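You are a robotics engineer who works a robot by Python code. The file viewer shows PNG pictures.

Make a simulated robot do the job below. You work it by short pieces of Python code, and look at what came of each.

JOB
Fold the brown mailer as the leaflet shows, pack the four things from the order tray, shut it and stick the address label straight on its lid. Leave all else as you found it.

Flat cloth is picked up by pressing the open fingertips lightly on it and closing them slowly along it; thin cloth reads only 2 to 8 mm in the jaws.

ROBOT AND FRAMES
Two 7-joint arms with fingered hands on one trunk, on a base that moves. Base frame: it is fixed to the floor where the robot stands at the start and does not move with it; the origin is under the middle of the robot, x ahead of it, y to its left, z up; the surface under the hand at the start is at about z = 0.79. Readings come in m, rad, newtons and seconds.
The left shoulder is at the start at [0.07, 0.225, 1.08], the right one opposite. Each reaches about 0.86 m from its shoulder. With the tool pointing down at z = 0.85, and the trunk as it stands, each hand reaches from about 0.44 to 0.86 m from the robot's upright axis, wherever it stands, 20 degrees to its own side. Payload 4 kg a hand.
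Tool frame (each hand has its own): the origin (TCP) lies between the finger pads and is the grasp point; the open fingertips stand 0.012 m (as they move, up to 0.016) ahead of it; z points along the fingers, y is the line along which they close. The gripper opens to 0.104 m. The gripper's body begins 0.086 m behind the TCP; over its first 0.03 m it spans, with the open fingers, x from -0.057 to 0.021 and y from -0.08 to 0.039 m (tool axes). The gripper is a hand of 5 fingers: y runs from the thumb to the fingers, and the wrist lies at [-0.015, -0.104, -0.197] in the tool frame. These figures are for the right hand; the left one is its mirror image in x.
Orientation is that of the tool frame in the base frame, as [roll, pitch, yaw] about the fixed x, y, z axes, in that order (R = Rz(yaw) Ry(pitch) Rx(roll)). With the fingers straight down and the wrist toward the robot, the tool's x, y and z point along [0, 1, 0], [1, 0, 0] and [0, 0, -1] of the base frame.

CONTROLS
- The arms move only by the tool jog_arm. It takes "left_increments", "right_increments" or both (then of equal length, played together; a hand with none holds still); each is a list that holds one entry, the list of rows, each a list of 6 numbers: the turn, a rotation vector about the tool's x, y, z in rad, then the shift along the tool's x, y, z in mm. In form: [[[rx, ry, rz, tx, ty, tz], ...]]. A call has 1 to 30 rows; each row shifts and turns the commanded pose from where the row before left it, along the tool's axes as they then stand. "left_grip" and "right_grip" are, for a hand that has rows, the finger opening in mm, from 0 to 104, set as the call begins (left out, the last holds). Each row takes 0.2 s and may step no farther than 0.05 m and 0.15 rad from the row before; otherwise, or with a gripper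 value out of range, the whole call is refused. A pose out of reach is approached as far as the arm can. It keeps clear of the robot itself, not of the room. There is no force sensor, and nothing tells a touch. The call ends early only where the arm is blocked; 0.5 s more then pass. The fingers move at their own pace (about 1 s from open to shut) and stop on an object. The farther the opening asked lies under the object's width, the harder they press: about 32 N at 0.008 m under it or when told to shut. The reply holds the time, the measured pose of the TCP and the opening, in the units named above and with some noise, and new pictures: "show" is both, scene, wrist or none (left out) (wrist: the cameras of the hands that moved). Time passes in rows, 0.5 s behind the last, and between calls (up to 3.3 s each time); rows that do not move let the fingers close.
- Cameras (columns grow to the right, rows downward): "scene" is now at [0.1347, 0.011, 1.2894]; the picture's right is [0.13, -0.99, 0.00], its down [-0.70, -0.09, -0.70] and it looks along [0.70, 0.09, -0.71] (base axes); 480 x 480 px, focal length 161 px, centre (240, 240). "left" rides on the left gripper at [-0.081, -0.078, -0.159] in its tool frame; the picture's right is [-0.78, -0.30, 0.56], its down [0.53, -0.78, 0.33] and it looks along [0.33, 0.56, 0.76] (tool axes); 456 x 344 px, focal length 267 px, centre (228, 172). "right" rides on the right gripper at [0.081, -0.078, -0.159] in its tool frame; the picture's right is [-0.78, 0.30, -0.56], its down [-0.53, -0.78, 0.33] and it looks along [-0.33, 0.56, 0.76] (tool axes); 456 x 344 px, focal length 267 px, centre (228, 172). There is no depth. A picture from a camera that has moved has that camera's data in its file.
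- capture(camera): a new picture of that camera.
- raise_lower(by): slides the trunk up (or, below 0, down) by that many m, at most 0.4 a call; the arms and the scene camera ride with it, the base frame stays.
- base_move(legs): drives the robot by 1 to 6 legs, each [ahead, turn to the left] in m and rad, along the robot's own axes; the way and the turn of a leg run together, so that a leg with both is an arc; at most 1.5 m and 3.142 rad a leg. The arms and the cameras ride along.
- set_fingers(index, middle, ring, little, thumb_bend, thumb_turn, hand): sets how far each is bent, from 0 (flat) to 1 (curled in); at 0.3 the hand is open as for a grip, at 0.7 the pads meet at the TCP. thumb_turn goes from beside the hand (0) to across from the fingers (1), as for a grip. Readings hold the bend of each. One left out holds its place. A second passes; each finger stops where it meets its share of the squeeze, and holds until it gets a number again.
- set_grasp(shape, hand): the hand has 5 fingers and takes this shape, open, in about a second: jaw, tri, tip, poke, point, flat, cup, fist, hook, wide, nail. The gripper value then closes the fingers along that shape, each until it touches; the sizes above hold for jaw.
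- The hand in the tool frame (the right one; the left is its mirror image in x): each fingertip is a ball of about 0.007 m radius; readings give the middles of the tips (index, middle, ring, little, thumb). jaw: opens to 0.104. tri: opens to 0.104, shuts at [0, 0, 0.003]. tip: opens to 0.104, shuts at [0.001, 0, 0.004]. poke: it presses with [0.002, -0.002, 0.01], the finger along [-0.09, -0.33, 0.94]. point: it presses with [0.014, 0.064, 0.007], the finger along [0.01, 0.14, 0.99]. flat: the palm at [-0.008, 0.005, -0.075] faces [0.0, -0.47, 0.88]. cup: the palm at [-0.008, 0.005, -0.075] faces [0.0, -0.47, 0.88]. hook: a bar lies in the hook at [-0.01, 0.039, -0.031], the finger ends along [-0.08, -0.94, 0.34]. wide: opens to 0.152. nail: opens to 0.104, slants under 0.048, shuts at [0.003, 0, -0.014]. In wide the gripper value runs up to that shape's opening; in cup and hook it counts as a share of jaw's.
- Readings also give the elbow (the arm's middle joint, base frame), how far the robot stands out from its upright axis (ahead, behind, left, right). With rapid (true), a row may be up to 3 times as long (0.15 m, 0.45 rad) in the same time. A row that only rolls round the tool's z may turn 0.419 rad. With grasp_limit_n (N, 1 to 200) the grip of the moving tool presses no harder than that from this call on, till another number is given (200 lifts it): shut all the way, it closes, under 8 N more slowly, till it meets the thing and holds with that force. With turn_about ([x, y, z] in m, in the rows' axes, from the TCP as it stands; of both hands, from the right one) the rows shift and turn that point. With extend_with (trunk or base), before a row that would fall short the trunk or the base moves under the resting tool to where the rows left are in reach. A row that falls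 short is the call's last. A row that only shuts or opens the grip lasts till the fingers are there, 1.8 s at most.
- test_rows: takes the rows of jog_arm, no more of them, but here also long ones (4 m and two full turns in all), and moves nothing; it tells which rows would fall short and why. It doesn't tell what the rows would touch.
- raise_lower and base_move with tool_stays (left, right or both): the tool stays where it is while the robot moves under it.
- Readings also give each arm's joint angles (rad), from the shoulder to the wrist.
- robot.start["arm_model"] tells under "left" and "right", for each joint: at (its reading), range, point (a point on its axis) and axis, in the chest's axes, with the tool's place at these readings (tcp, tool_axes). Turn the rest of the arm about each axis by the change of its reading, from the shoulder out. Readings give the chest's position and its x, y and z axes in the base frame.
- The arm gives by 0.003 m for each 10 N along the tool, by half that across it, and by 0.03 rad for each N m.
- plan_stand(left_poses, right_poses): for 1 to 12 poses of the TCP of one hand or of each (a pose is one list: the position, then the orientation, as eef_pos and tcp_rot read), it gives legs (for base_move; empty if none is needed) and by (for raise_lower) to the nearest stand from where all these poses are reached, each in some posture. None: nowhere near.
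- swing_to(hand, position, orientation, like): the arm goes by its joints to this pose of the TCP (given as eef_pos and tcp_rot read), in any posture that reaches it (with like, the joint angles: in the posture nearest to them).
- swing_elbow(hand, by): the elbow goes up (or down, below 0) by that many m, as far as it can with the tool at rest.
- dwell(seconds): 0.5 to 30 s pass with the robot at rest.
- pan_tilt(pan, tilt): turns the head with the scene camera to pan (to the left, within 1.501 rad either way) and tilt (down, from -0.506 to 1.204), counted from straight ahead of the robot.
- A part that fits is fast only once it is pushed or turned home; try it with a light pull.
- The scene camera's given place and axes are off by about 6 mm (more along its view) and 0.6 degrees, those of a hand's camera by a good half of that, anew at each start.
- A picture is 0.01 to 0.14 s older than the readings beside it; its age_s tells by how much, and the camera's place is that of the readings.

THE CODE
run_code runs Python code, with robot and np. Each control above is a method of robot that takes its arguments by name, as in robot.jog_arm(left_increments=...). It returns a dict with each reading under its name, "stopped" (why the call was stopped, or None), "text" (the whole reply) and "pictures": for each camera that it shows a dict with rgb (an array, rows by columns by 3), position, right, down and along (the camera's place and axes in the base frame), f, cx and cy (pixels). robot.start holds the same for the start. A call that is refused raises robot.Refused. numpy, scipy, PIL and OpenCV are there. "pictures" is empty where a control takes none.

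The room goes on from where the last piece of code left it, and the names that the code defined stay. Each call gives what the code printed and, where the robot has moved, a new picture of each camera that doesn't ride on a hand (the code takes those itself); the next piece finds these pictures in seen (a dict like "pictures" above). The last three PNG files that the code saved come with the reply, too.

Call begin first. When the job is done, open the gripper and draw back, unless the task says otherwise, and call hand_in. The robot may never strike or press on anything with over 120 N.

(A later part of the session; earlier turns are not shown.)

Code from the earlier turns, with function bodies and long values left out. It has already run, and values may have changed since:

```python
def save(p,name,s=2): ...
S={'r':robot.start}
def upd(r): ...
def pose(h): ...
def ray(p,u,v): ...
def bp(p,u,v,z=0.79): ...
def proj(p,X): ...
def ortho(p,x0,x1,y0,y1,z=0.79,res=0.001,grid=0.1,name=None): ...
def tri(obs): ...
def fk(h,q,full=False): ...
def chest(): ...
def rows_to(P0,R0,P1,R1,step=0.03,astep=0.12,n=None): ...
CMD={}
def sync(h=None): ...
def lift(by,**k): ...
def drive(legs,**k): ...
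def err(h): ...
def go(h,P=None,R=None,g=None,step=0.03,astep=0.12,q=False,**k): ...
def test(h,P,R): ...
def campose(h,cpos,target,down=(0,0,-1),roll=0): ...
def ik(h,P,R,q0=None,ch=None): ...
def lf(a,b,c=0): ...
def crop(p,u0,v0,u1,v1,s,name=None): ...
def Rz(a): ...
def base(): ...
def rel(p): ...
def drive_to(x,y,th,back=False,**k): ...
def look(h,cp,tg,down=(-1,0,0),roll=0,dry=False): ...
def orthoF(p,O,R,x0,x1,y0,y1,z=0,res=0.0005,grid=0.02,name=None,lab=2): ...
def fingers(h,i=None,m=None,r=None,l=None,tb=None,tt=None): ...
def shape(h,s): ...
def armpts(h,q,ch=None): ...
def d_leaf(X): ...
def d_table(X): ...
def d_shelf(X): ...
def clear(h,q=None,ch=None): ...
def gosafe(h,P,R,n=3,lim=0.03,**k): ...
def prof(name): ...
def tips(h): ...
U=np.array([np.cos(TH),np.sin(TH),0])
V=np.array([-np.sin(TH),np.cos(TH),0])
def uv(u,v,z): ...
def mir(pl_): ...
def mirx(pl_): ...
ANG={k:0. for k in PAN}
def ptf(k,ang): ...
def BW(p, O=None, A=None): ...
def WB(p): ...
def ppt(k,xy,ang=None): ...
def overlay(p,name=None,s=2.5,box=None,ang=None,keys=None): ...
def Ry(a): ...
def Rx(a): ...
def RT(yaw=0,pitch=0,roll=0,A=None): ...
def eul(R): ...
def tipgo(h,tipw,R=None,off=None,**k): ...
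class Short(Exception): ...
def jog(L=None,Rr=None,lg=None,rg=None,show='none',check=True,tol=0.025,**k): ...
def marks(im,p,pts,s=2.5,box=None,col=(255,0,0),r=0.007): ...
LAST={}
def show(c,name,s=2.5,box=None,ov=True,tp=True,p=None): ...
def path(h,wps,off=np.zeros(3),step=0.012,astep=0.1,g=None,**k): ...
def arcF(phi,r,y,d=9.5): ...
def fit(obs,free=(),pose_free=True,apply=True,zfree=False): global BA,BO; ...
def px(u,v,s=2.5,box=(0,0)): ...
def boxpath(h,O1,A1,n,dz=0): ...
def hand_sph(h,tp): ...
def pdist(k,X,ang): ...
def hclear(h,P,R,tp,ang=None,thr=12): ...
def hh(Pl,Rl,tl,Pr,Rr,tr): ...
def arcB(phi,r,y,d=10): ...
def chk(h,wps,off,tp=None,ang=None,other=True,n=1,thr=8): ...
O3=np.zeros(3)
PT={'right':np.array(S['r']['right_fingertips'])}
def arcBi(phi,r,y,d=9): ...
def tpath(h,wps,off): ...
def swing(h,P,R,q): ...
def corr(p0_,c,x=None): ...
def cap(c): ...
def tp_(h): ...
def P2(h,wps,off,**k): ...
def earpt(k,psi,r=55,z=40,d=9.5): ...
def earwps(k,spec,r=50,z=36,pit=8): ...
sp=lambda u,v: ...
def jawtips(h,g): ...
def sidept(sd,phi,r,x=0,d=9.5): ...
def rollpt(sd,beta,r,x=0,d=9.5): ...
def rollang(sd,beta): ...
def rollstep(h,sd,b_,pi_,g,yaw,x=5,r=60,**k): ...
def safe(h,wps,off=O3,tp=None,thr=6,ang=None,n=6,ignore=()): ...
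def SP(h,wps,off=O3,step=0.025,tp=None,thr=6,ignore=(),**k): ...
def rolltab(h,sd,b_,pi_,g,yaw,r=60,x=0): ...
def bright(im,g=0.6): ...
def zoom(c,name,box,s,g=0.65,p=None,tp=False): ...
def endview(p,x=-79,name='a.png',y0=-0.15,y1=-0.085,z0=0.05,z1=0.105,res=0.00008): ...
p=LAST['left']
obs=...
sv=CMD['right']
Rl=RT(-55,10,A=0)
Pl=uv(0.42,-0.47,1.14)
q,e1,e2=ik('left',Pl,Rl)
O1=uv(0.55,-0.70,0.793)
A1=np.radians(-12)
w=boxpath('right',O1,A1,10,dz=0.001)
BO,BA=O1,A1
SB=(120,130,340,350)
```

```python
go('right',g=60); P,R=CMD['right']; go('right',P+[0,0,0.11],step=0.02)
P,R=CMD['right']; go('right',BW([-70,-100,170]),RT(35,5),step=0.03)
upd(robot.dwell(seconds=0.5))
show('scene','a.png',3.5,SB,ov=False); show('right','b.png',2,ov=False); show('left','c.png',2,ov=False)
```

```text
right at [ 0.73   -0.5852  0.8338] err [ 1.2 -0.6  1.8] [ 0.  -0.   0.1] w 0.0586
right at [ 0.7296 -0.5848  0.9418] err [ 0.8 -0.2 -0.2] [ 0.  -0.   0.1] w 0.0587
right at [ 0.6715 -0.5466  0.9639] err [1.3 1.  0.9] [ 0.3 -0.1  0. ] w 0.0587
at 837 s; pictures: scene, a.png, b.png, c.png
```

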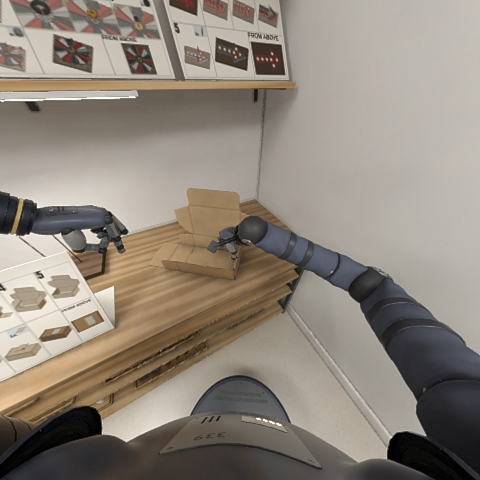

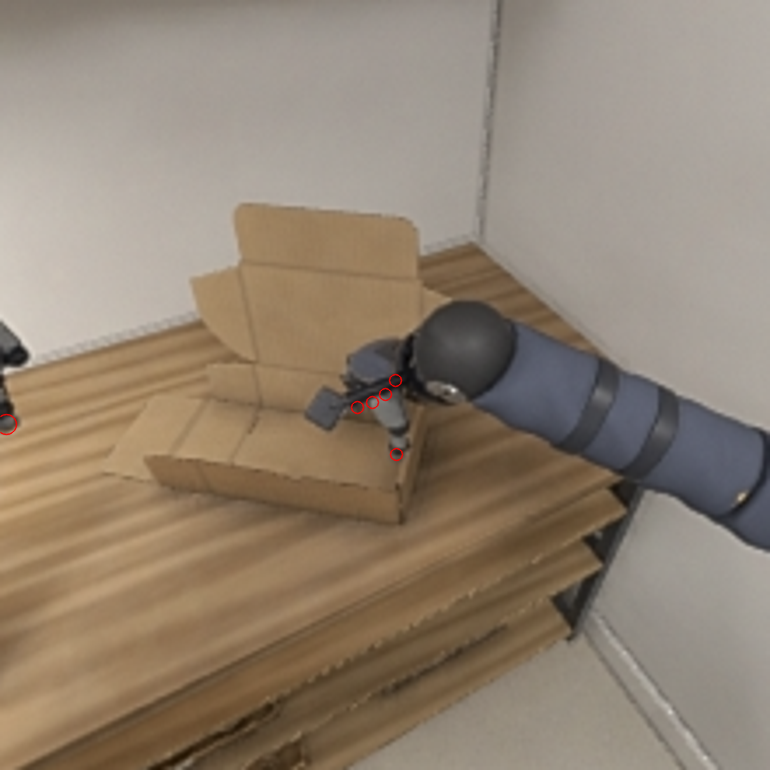

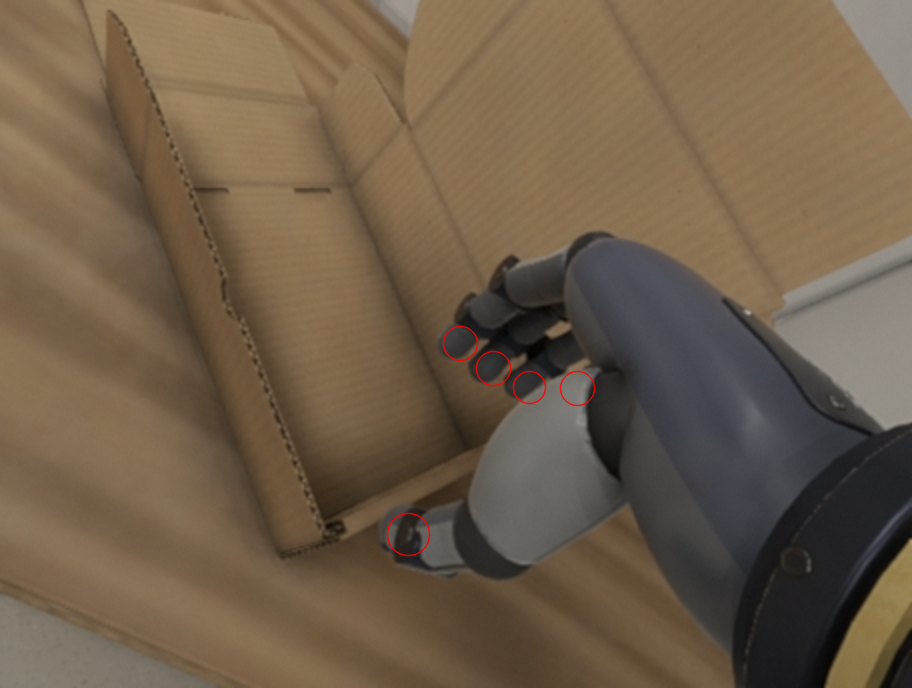

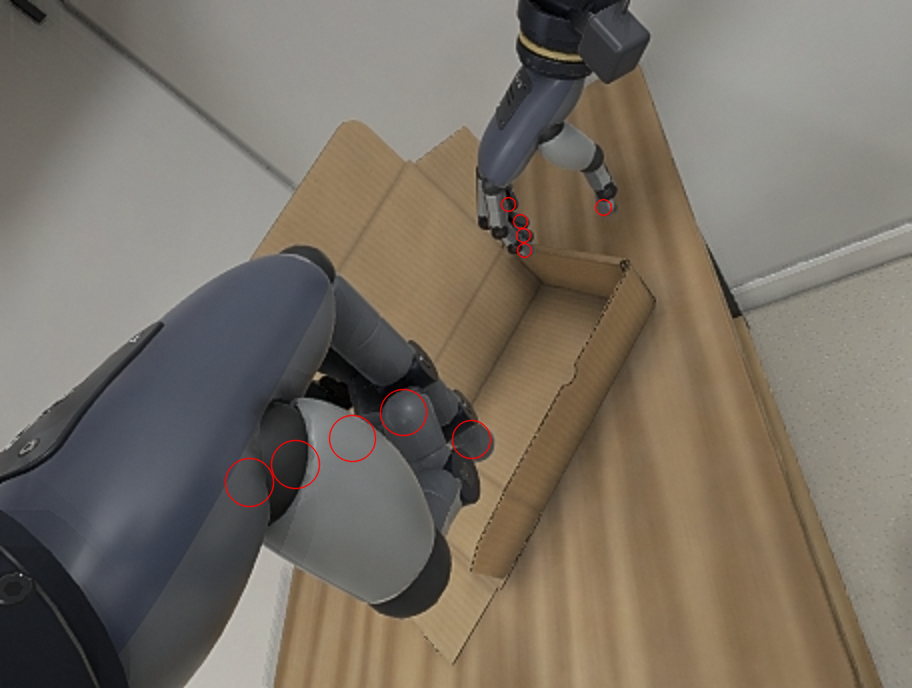

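```python
p=LAST['left']; pr=LAST['right']
obs=[(p,'base',(-84,-129),px(655,301,2)),(p,'F',(-165.5,-126),px(629,265,2)),(p,'base',(81,-121),px(542,284,2)),(p,'L2',(-76,301),px(453,664,2)),(p,'lid',(326,-118),px(408,160,2)),
     (pr,'base',(59,122.5),px(330,190,2)),(pr,'base',(26,122.5),px(295,190,2)),(pr,'base',(-26,122.5),px(228,190,2)),(pr,'base',(-84,-129),px(280,555,2))]
fit(obs,free=('F','B')); print(BO@U,BO@V,np.degrees(BA))
O1=uv(0.575,-0.66,0.793); A1=np.radians(74)
sv=CMD['right']; CMD['right']=(BW([-87,-20,52]),RT(0,0))
w=boxpath('right',O1,A1,10); w0=CMD['right']; CMD['right']=sv
q=None
for P,R in [w0]+w:
    q,e1,e2=ik('right',P,R,q); print(np.round(q,2),round(e1,3),round(e2,2),min(clear('right',q).items(),key=lambda x:x[1][0]),hh(*pose('left'),tp_('left'),P,R,jawtips('right',3)))
```

```text
shift [14.7 -6.8 -6.7  0. ] {'F': np.float64(82.5), 'B': np.float64(86.1)} res [-0.6  0.2  0.3 -1.4 -1.5 -0.7 -2.6  0.6 -0.2 -1.4  0.2 -1.9 -0.4 -2.   0.2 -2.1  0.4  3.7]
0.5614292890033354 -0.7115093107545319 -18.6707816916731
max u 0.787, v from -0.921 to -0.370
[ 0.97 -0.19 -1.33  1.22  0.26 -1.57  1.41] 0.0 0.0 ('table', (0.1, 'hand')) (122, 'idx', 'cam')
[ 0.98 -0.11 -1.34  1.31  0.3  -1.49  1.29] 0.0 0.0 ('table', (0.1, 'hand')) (122, 'idx', 'cam')
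[ 0.99 -0.04 -1.35  1.37  0.37 -1.39  1.15] 0.0 0.0 ('table', (0.1, 'hand')) (129, 'idx', 'cam')
[ 1.01  0.03 -1.35  1.4   0.45 -1.27  0.99] 0.0 0.0 ('table', (0.1, 'hand')) (142, 'idx', 'cam')
[ 1.03  0.08 -1.35  1.4   0.55 -1.16  0.81] 0.0 0.0 ('table', (0.1, 'hand')) (159, 'idx', 'cam')
[ 1.05  0.11 -1.34  1.36  0.69 -1.05  0.6 ] 0.0 0.0 ('table', (0.1, 'hand')) (178, 'idx', 'cam')
[ 1.07  0.11 -1.34  1.29  0.85 -0.97  0.34] 0.0 0.0 ('table', (0.1, 'hand')) (198, 'idx', 'cam')
[ 1.09  0.1  -1.31  1.18  1.03 -0.92  0.03] 0.0 0.0 ('table', (0.1, 'hand')) (219, 'idx', 'cam')
[ 1.1   0.05 -1.26  1.03  1.21 -0.93 -0.31] 0.0 0.0 ('table', (0.1, 'hand')) (238, 'mid', 'cam')
[ 1.12 -0.04 -1.19  0.82  1.36 -0.99 -0.66] 0.0 0.0 ('table', (0.1, 'hand')) (255, 'mid', 'cam')
[ 1.18 -0.19 -1.11  0.48  1.48 -1.08 -1.04] 0.0 0.0 ('table', (0.1, 'hand')) (271, 'mid', 'cam')
at 837 s; pictures: none, as the robot has not moved
```

```python
tp=jawtips('right',60)
SP('right',[(BW([-88,-30,140]),RT(4,3)),(BW([-88,-30,50]),RT(4,3))],O3,step=0.02,thr=4)
jog(Rr=[[0,0,0,0,0,0]]*3,rg=0,grasp_limit_n=32); upd(robot.dwell(seconds=1.0))
print(S['r']['right_gripper_width'],WB(tips('right')).round()[[1,4]])
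Om=uv(0.57,-0.71,0.793); Am=np.radians(35)
w=boxpath('right',Om,Am,10,dz=0.001)
path('right',w,O3,step=0.012,astep=0.06); BO,BA=Om,Am
upd(robot.dwell(seconds=0.5))
show('scene','a.png',3.5,SB); show('right','b.png',2)
```

```text
0.0001 [[-82. -38.  45.]
 [-93. -28.  45.]]
max u 0.793, v from -0.926 to -0.400
at 849 s; pictures: scene, a.png, b.png
```

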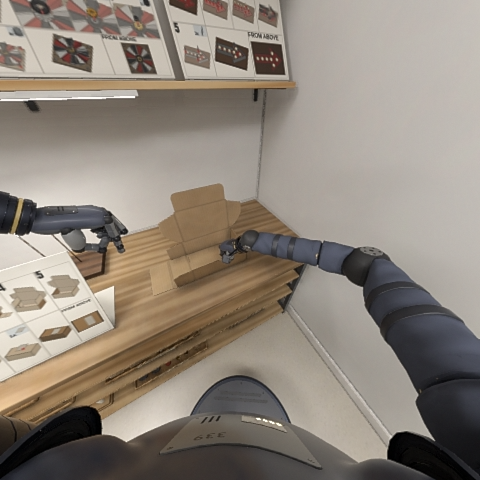

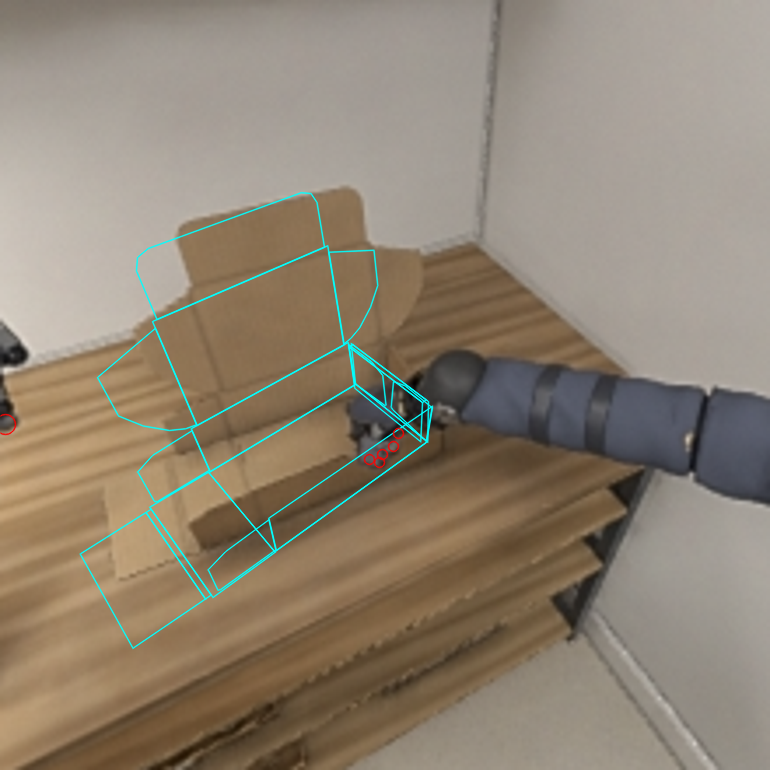

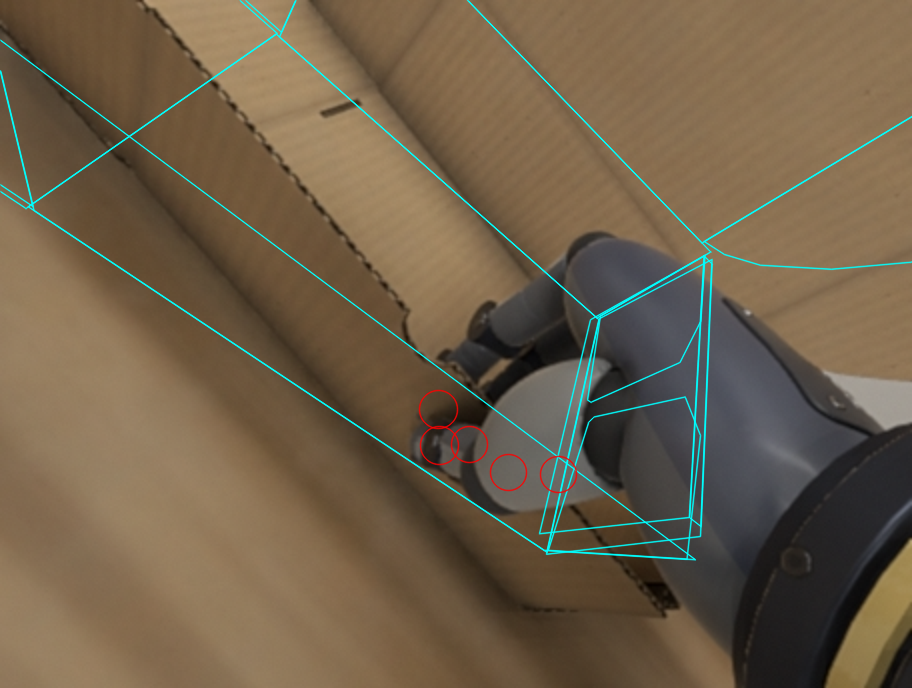

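```python
go('right',g=50); P,R=CMD['right']; go('right',P+[0,0,0.075],step=0.02)
r=upd(robot.base_move(legs=[[0.0,0.53]],tool_stays='both')); sync('left'); sync('right')
print(r.get('stopped'),base(),clear('left'),clear('right'))
upd(robot.pan_tilt(pan=-0.2,tilt=0.75))
SB=(130,130,350,350)
show('scene','a.png',3.5,SB,ov=False); show('right','b.png',2,ov=False); show('left','c.png',2,ov=False)
```

```text
right at [ 0.7264 -0.5427  0.8437] err [-0.5 -0.9 -0.3] [-0.1 -0.   0. ] w 0.0492
right at [ 0.7279 -0.5405  0.918 ] err [ 1.   1.3 -1. ] [-0.1 -0.   0. ] w 0.0495
None (array([ 0.1282, -0.5091,  0.    ]), 0.342) {'leaf': (0.219, 'hand'), 'table': (0.355, 'upper'), 'shelf': (0.34, 'fore'), 'rwall': (0.756, 'hand'), 'bwall': (0.534, 'hand')} {'leaf': (0.422, 'cam'), 'table': (0.173, 'hand'), 'shelf': (0.421, 'fore'), 'rwall': (0.141, 'upper'), 'bwall': (0.478, 'hand')}
at 858 s; pictures: scene, a.png, b.png, c.png
```

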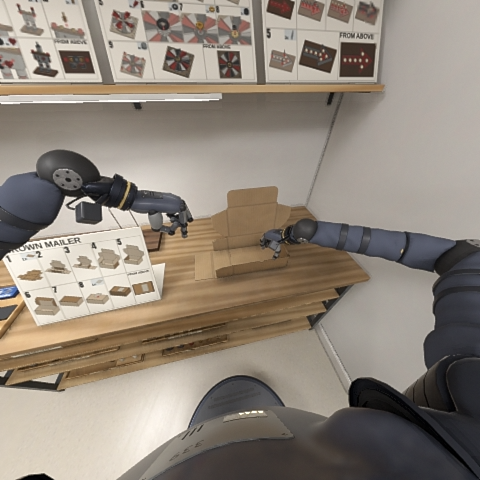

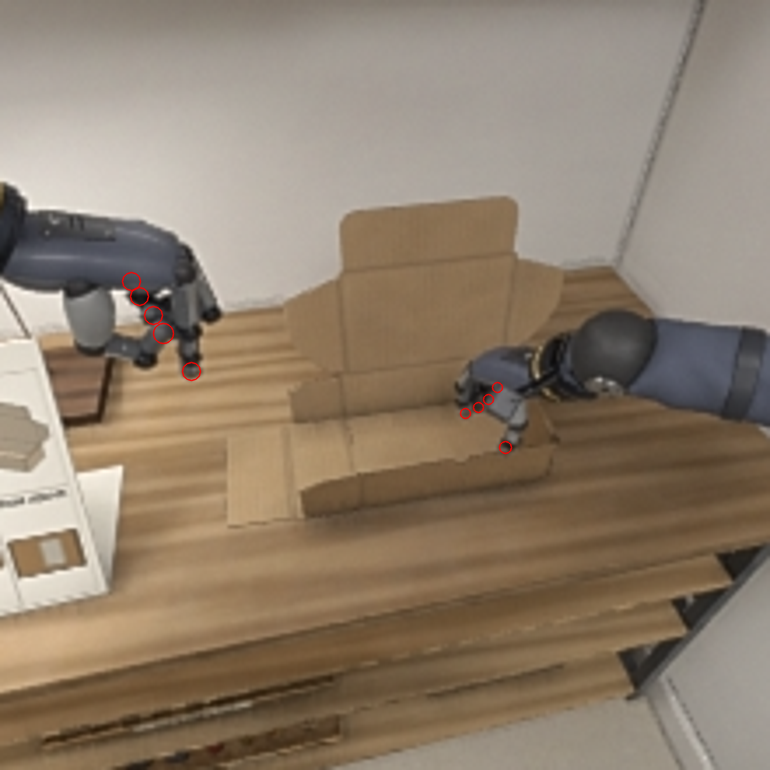

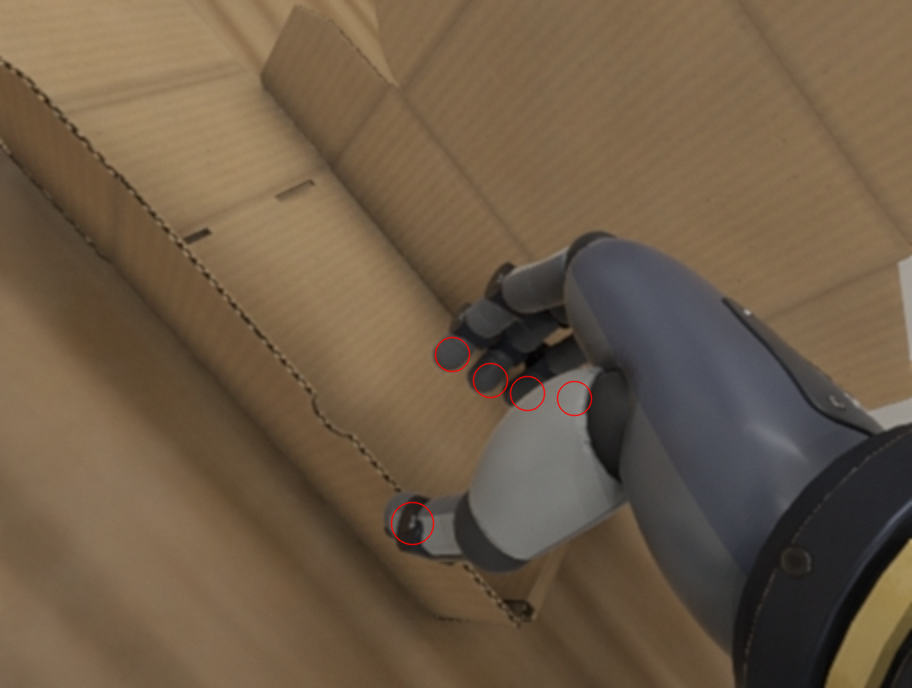

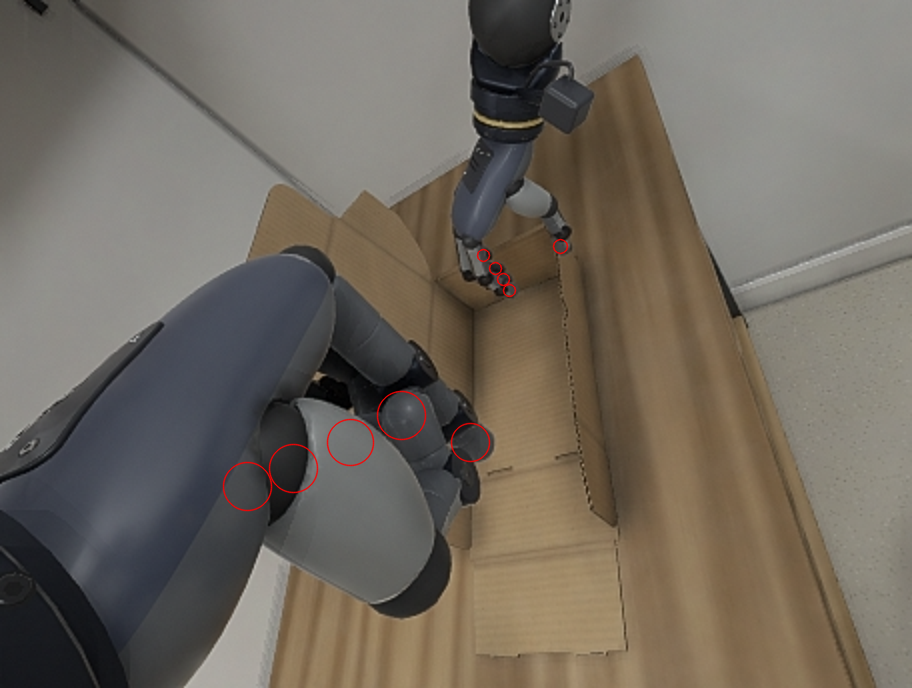

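```python
p=LAST['left']; pr=LAST['right']
BA=np.radians(17)
obs=[(p,'L2',(76,301),px(475,653,2)),(p,'L2',(-76,301),px(627,650,2)),(p,'base',(59,122.5),px(487,473,2)),(p,'base',(26,122.5),px(512,469,2)),(p,'base',(-26,122.5),px(555,458,2)),(p,'base',(81,-121),px(474,310,2)),
     (pr,'base',(59,122.5),px(313,183,2)),(pr,'base',(26,122.5),px(277,198,2)),(pr,'base',(-26,122.5),px(210,232,2)),(pr,'base',(-84,-129),px(438,620,2)),(pr,'F',(-165.5,-126),px(518,622,2))]
fit(obs,free=('F',)); print(BO@U,BO@V,np.degrees(BA))
O1=uv(0.575,-0.64,0.793); A1=np.radians(80)
sv=CMD['right']; CMD['right']=(BW([-87,-30,52]),RT(0,0))
w=boxpath('right',O1,A1,8); w0=CMD['right']; CMD['right']=sv
q=None
for P,R in [w0]+w:
    q,e1,e2=ik('right',P,R,q); print(np.round(q,2),round(e1,3),round(e2,2),min(clear('right',q).items(),key=lambda x:x[1][0]),clear('right',q)['rwall'],hh(*pose('left'),tp_('left'),P,R,jawtips('right',3)))
show('left','c.png',2,p=p)
```

```text
shift [ 14.8 -18.7   2.7   0. ] {'F': np.float64(87.0)} res [-1.2  1.7 -1.7  0.9 -0.6  0.8 -0.8 -0.1 -1.3  0.4 -1.2  0.9 -1.  -2.6 -1.1 -1.6 -1.5 -2.7 -1.4  2.5  6.8  3.5]
0.5773105041624981 -0.7326880970422034 19.66084330353302
max u 0.789, v from -0.901 to -0.387
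[ 1.15  0.95 -1.57  1.87  0.61 -1.01  1.22] 0.0 0.0 ('table', (0.1, 'hand')) (0.162, 'upper') (206, 'idx', 'cam')
[ 1.17  0.97 -1.59  1.84  0.68 -0.9   1.06] 0.0 0.0 ('table', (0.1, 'hand')) (0.159, 'upper') (216, 'idx', 'cam')
[ 1.2   0.97 -1.61  1.8   0.78 -0.8   0.87] 0.0 0.0 ('table', (0.1, 'hand')) (0.158, 'upper') (227, 'idx', 'cam')
[ 1.24  0.97 -1.64  1.74  0.92 -0.7   0.66] 0.0 0.0 ('table', (0.1, 'hand')) (0.16, 'upper') (237, 'mid', 'cam')
[ 1.26  0.95 -1.67  1.67  1.1  -0.63  0.4 ] 0.0 0.0 ('table', (0.1, 'hand')) (0.163, 'upper') (246, 'mid', 'cam')
[ 1.27  0.92 -1.66  1.59  1.31 -0.61  0.09] 0.0 0.0 ('table', (0.1, 'hand')) (0.17, 'upper') (254, 'mid', 'cam')
[ 1.25  0.87 -1.61  1.5   1.52 -0.64 -0.22] 0.0 0.0 ('table', (0.1, 'hand')) (0.179, 'upper') (262, 'mid', 'cam')
[ 1.22  0.82 -1.55  1.39  1.68 -0.71 -0.5 ] 0.0 0.0 ('table', (0.1, 'hand')) (0.192, 'upper') (268, 'mid', 'cam')
[ 1.21  0.75 -1.49  1.27  1.79 -0.8  -0.74] 0.0 0.0 ('table', (0.1, 'hand')) (0.21, 'upper') (274, 'mid', 'cam')
at 858 s; pictures: c.png
```

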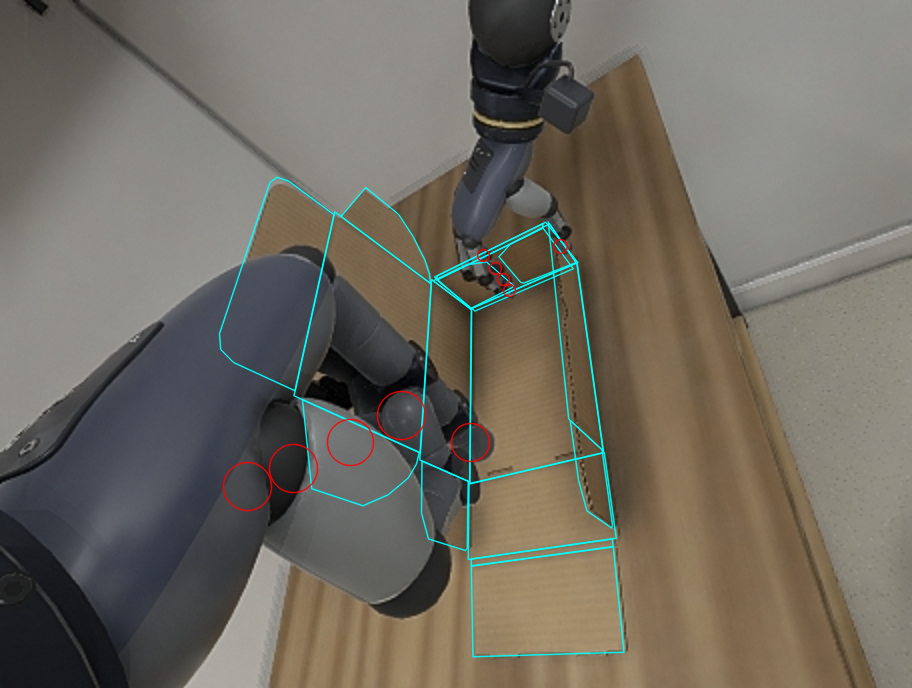

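```python
ANG['F']=84
SP('right',[(BW([-87,-30,120]),RT(4,2)),(BW([-87,-30,48]),RT(4,2))],O3,step=0.02,thr=4)
jog(Rr=[[0,0,0,0,0,0]]*3,rg=0,grasp_limit_n=32); upd(robot.dwell(seconds=1.0))
O1=uv(0.565,-0.655,0.793); A1=np.radians(80)
w=boxpath('right',O1,A1,10,dz=0.000)
path('right',w,O3,step=0.012,astep=0.05)
piv=BW([-87,-30,0],O1,A1); BA=A1-np.radians(14); BO=piv-Rz(BA)@np.array([-87,-30,0])/1000
upd(robot.dwell(seconds=0.8))
show('scene','a.png',3.5,SB); show('right','b.png',2); show('left','c.png',2)
```

```text
max u 0.779, v from -0.908 to -0.394
at 870 s; pictures: scene, a.png, b.png, c.png
```

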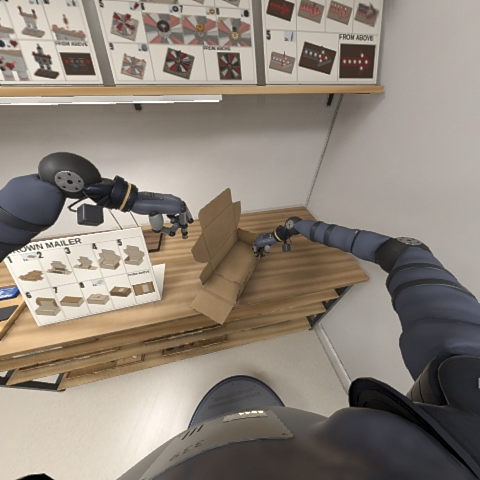

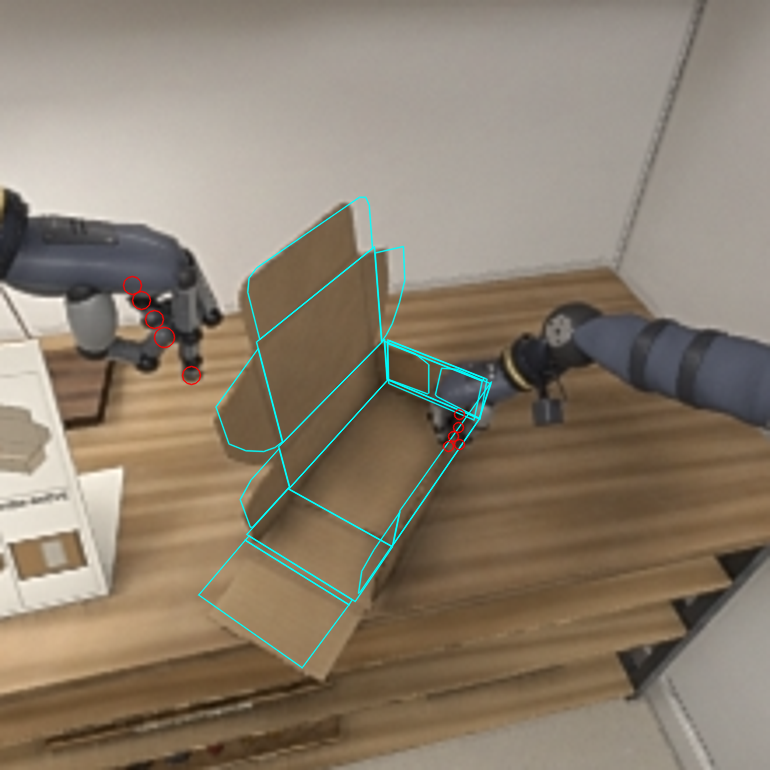

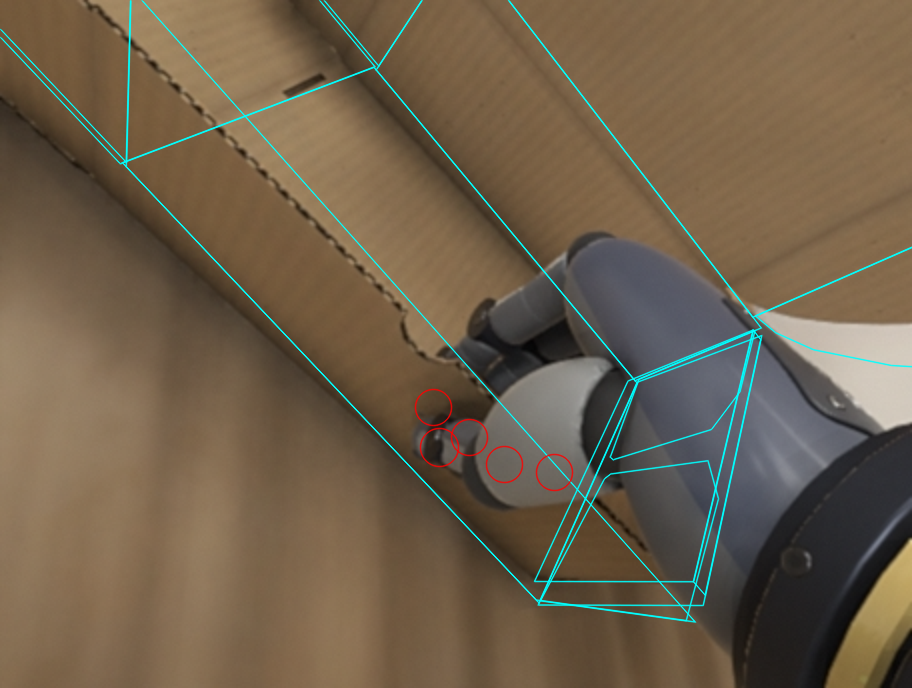

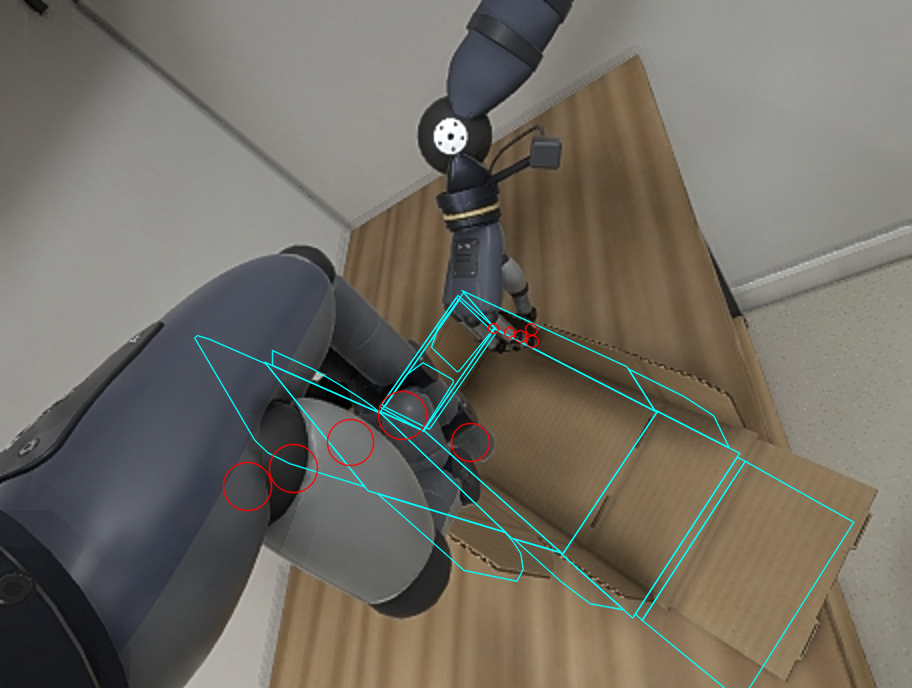

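```python
go('right',g=45); upd(robot.dwell(seconds=0.6))
Rl=RT(-20,12,A=0); Pl=uv(0.33,-0.50,1.05)
q,e1,e2=ik('left',Pl,Rl); print(q,e1,e2,clear('left',q))
show('scene','a.png',3.5,SB); show('right','b.png',2); show('left','c.png',2,ov=False)
```

```text
right at [ 0.7717 -0.5089  0.8393] err [-0.6 -1.  -1.7] [ 0.2 -0.  -0.3] w 0.0442
[ 1.1414  0.6767 -1.1014  2.5133  0.8006 -1.4673  0.9514] 0.0003618375967850152 0.0017111544473915892 {'leaf': (0.242, 'upper'), 'table': (0.274, 'upper'), 'shelf': (0.483, 'hand'), 'rwall': (0.709, 'cam'), 'bwall': (0.644, 'hand')}
at 873 s; pictures: scene, a.png, b.png, c.png
```

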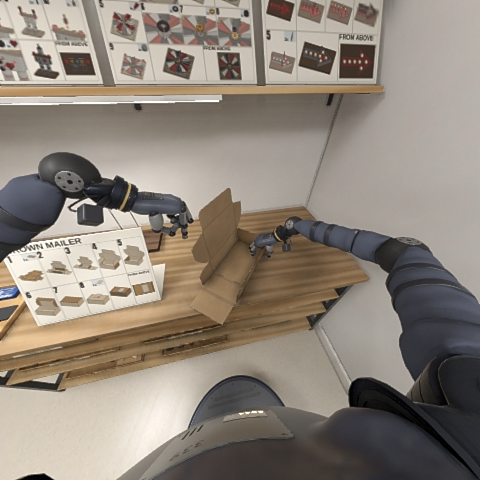

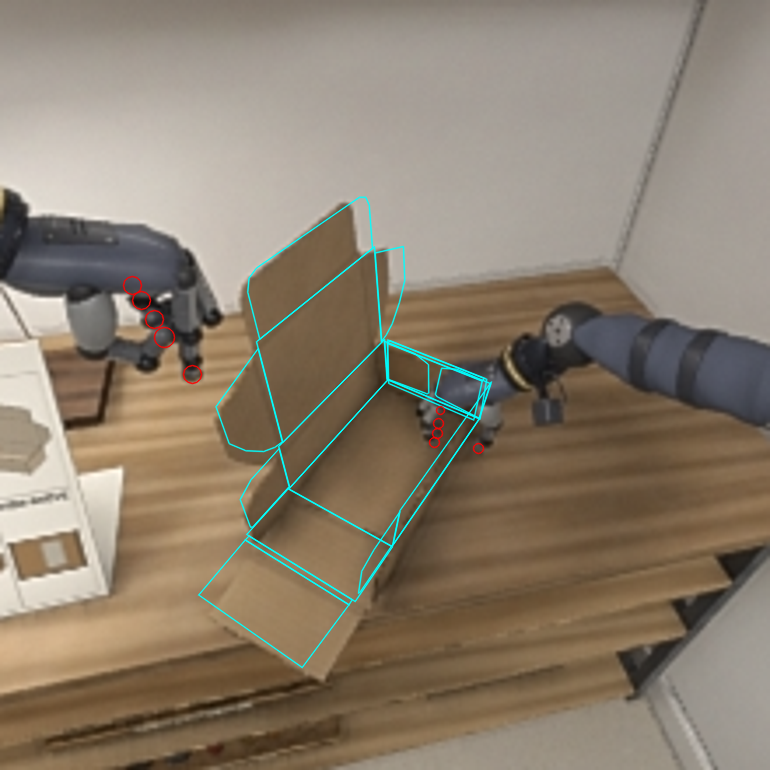

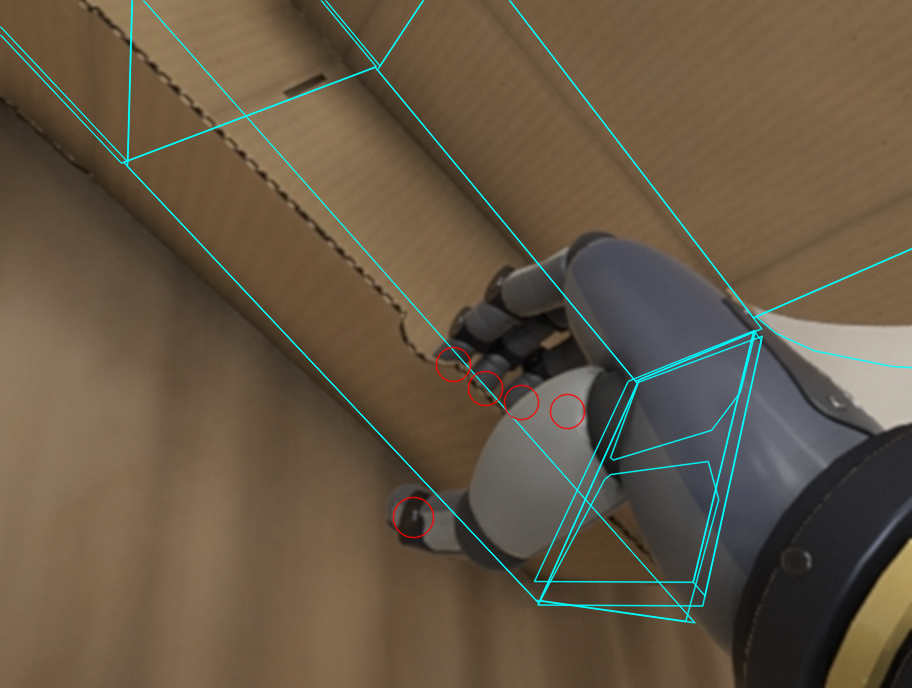

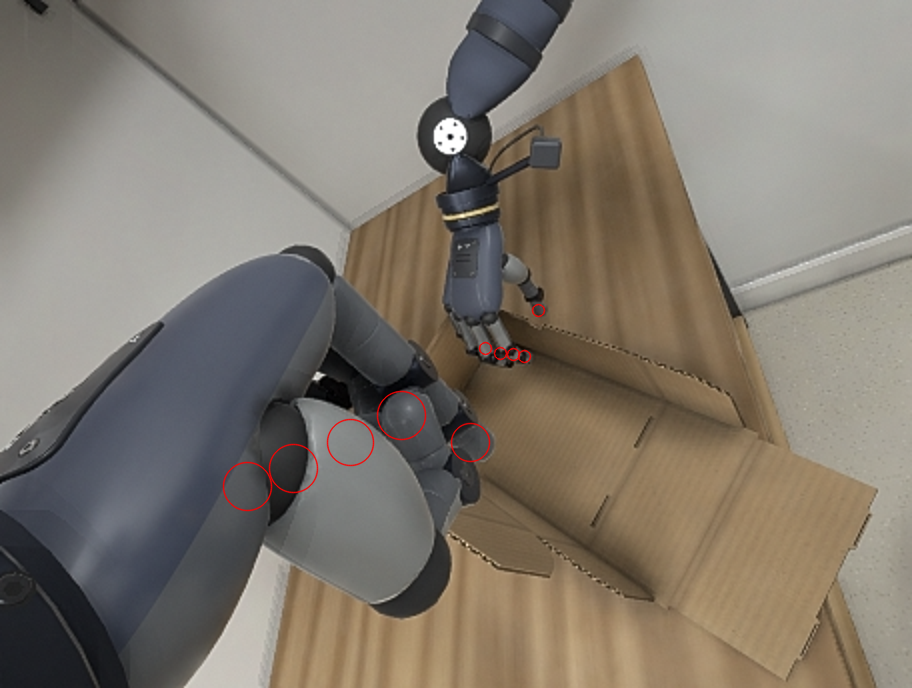

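```python
p=LAST['left']; pr=LAST['right']
obs=[(p,'L2',(76,301),px(786,680,2)),(p,'L2',(-76,301),px(877,489,2)),(p,'base',(59,122.5),px(592,526,2)),(p,'base',(26,122.5),px(607,496,2)),(p,'base',(-26,122.5),px(635,447,2)),(p,'base',(-59,122.5),px(651,418,2)),
     (p,'L',(-83,211),px(757,432,2)),(p,'FL',((-162,126),(-158,180)),px(690,375,2)),(p,'BL',((162,126),(158,180)),px(580,565,2)),
     (pr,'base',(59,122.5),px(324,77,2)),(pr,'base',(26,122.5),px(286,95,2)),(pr,'base',(-84,-129),px(535,580,2))]
fit(obs,free=('F','B')); print(BO@U,BO@V,np.degrees(BA))
show('left','c.png',2,p=p); show('scene','a.png',3.5,SB,p=LAST['scene'])
for k,xy in (('L2',(-76,301)),('L2',(76,301)),('L',(-83,211))): print(k,xy,BW(ppt(k,xy))[0]@U-0.355)
tpl=PT['left']
for k in ('FL','BL'):
    for a in (0,45,90,130): print(k,a,WB(earpt(k,a,52,30)).round())
```

```text
shift [-9.9  0.9  5.2  0. ] {'F': np.float64(84.3), 'B': np.float64(87.1)} res [-0.5  0.8 -0.1 -0.2 -0.6  0.1  0.3 -0.3 -0.8  0.5 -0.7  0.2 -1.5  0.2  0.  -0.  -0.7 -3.9 -1.3 -3.   3.6  3.9]
0.5773215472027331 -0.6577582557258158 71.16231795501989
L2 (-76, 301) -0.0588845276237116
L2 (76, 301) 0.037261374253676594
L (-83, 211) 0.006395279150391675
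FL 0 [-94. 178.  29.]
FL 45 [-55. 169.  33.]
FL 90 [-33. 135.  35.]
FL 130 [-39. 100.  34.]
BL 0 [ 93. 178.  29.]
BL 45 [ 54. 169.  31.]
BL 90 [ 32. 136.  33.]
BL 130 [ 38. 100.  32.]
at 873 s; pictures: c.png, a.png
```

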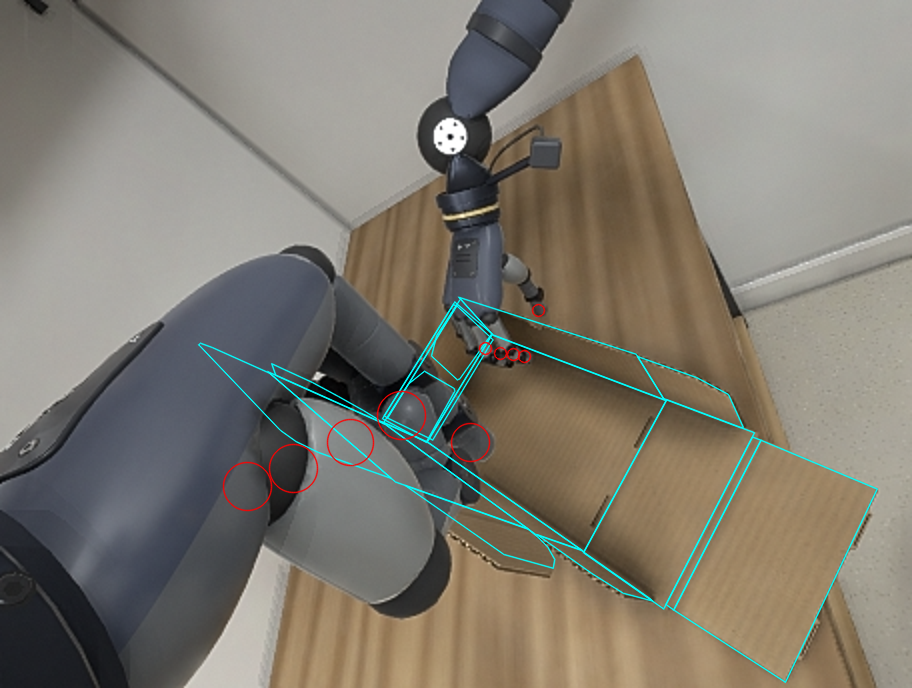

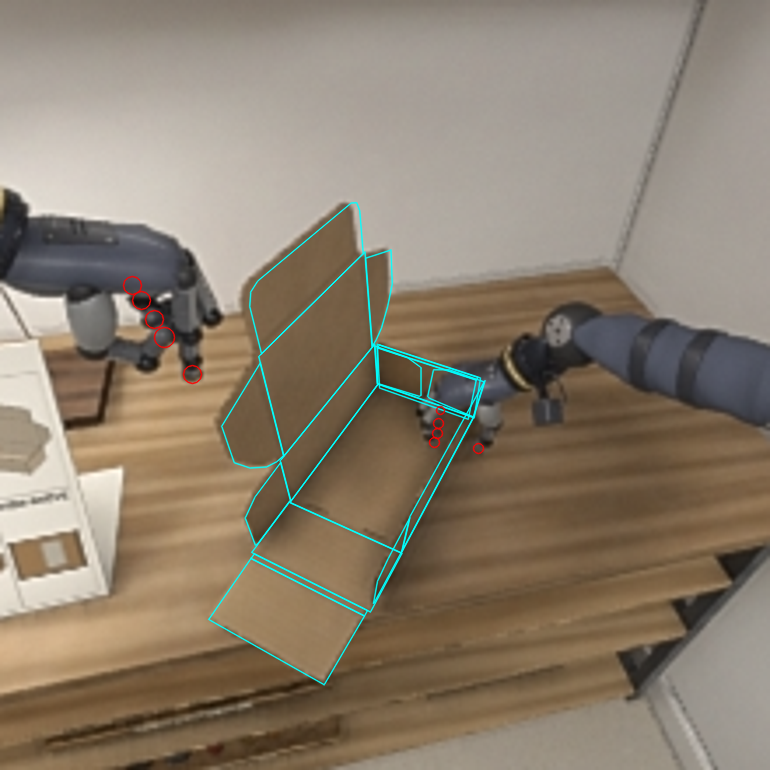

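```python
tpl=PT['left']; tpl[0]=[-0.014,0.0625,0.001]
wF=[(BW([-115,185,90]),RT(-55,25),{})]+earwps('FL',[(-15,-55),(20,-58),(55,-65),(90,-75),(115,-82),(132,-88)],r=52,z=32,pit=25)
chk('left',wF,tpl[0],tpl)
print()
wB=[(BW([115,230,60]),RT(-100,30),{'FL':94})]+[(X,R,{**a,'FL':94}) for X,R,a in earwps('BL',[(-15,-100),(20,-100),(55,-100),(90,-100),(115,-100),(132,-100)],r=52,z=30,pit=28)]
chk('left',wB,tpl[0],tpl)
```

```text
0 [-115.  185.   90.] {}   
1 [-108.  174.   30.] {}   
2 [-76. 178.  33.] {'FL': (-1, 'idx')}   
3 [-48. 164.  36.] {'FL': (-1, 'idx')}   
4 [-33. 136.  37.] {'FL': (-1, 'idx')}  ('table', (0.045, 'hand')) 
5 [-34. 113.  37.] {'FL': (-1, 'idx')}  ('table', (0.045, 'hand')) 
6 [-40.  98.  36.] {'FL': (-1, 'idx')}  ('table', (0.045, 'hand')) 

0 [115. 230.  60.] {}  ('leaf', (0.032, 'hand')) 
1 [106. 174.  29.] {}  ('leaf', (0.023, 'hand')) 
2 [ 75. 178.  30.] {'BL': (0, 'idx')}  ('table', (0.033, 'hand')) 
3 [ 46. 164.  32.] {'BL': (0, 'idx')}  ('table', (0.034, 'hand')) 
4 [ 32. 136.  33.] {'BL': (0, 'idx')}  ('table', (0.035, 'hand')) 
5 [ 32. 113.  33.] {'BL': (-1, 'idx')}  ('table', (0.035, 'hand')) 
6 [39. 98. 32.] {'B': (4, 'ring'), 'BL': (0, 'idx'), 'WL': (0, 'ring')}  ('table', (0.035, 'hand'))
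at 873 s; pictures: none, as the robot has not moved
```

```python
def leafclr(h,P,R,tp):
    c,r,n=hand_sph(h,tp); X=c@R.T+P; d=np.array([d_leaf(x) for x in X])-r/1000; i=d.argmin(); return round(float(d[i]),3),n[i]
wB=[(BW([112,225,60]),RT(-90,30),{'FL':94})]+[(X,R,{**a,'FL':94}) for X,R,a in earwps('BL',[(-13,-90),(20,-92),(55,-94),(90,-92),(115,-86),(132,-80)],r=52,z=30,pit=30)]
chk('left',wB,tpl[0],tpl)
for X,R,a in wB: print(leafclr('left',X-R@tpl[0],R,tpl))
```

```text
0 [112. 225.  60.] {}   
1 [104. 175.  29.] {}  ('table', (0.028, 'hand')) 
2 [ 75. 178.  30.] {'BL': (0, 'idx')}  ('table', (0.029, 'hand')) 
3 [ 46. 164.  32.] {'BL': (0, 'idx')}  ('table', (0.031, 'hand')) 
4 [ 32. 136.  33.] {'BL': (0, 'idx')}  ('table', (0.031, 'hand')) 
5 [ 32. 113.  33.] {'BL': (-1, 'idx')}  ('table', (0.031, 'hand')) 
6 [39. 98. 32.] {'BL': (0, 'idx')}  ('table', (0.031, 'hand')) 
(0.048, 'lit')
(0.052, 'palm')
(0.077, 'palm')
(0.098, 'palm')
(0.119, 'palm')
(0.137, 'palm')
(0.151, 'palm')
at 873 s; pictures: none, as the robot has not moved
```

```python
path('right',[(BW([-87,-35,48]),RT(4,0))],O3,step=0.01)
jog(Rr=[[0,0,0,0,0,0]]*3,rg=0,grasp_limit_n=32); upd(robot.dwell(seconds=1.0))
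go('right',CMD['right'][0]-[0,0,0.006],step=0.003)
shape('left','point'); upd(robot.dwell(seconds=0.6)); tpl=tp_('left'); print(tpl[0]); PT['left']=tpl
SP('left',[(BW([-30,230,280]),RT(-90,15)),(BW([-118,190,130]),RT(-55,25)),(wF[1][0],wF[1][1])],tpl[0],step=0.03)
show('scene','a.png',3.5,SB); show('right','b.png',2); show('left','c.png',2)
```

```text
right at [ 0.7748 -0.5081  0.841 ] err [-0.6  0.8  6. ] [ 0.4 -0.2 -0.2] w 0.0
[-0.0142  0.0622 -0.0004]
Traceback (most recent call last):
  File "code86", line 16, in SP
    safe(h,wps,off,tp,thr,ignore=ignore); return P2(h,wps,off,step=step,**k)
                                                 ~~^^^^^^^^^^^^^^^^^^^^^^^^^
  File "code55", line 2, in P2
    def P2(h,wps,off,**k): return path(h,[w_[:2] for w_ in wps],off,**k)
                                  ~~~~^^^^^^^^^^^^^^^^^^^^^^^^^^^^^^^^^^
  File "code28", line 8, in path
    r=jog(L=rows,lg=g,**k) if h=='left' else jog(Rr=rows,rg=g,**k)
      ~~~^^^^^^^^^^^^^^^^^
  File "code25", line 11, in jog
    if 'fall short' in tx: raise Short(tx.split('\n')[0])
                           ^^^^^^^^^^^^^^^^^^^^^^^^^^^^^^
Short: left hand would fall short: row 8, 9, 10, 11, 12, 13, 14 (row 8: joint 4 at its end (1 is at the shoulder); short by 0.024 m and 0.07 rad; another posture of the arm reaches the last pose; with extend_with the robot looks for a place from which the rows are in reach)
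at 880 s; pictures: scene
```

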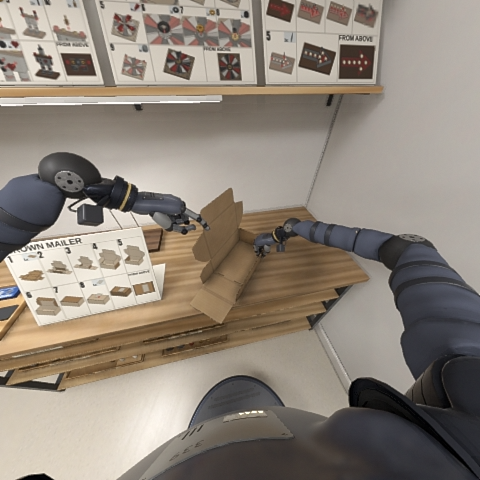

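```python
print(WB(tips('left')).round()[0])
w=[(BW([0,175,290]),RT(-112,5)),(BW([-30,150,190]),RT(-95,8)),(BW([-90,165,125]),RT(-70,18)),(BW([-115,180,95]),RT(-55,25)),(wF[1][0],wF[1][1])]
chk('left',w,tpl[0],tpl); print(tpath('left',w,tpl[0]))
SP('left',w,tpl[0],step=0.03)
show('scene','a.png',3.5,SB); show('right','b.png',2); show('left','c.png',2)
```

```text
[  0. 203. 357.]
0 [ -0. 175. 290.] {}   
1 [-30. 150. 190.] {}   
2 [-90. 165. 125.] {}   
3 [-115.  180.   95.] {}   
4 [-108.  174.   30.] {}   
every row is in reach
at 884 s; pictures: scene, a.png, b.png, c.png
```

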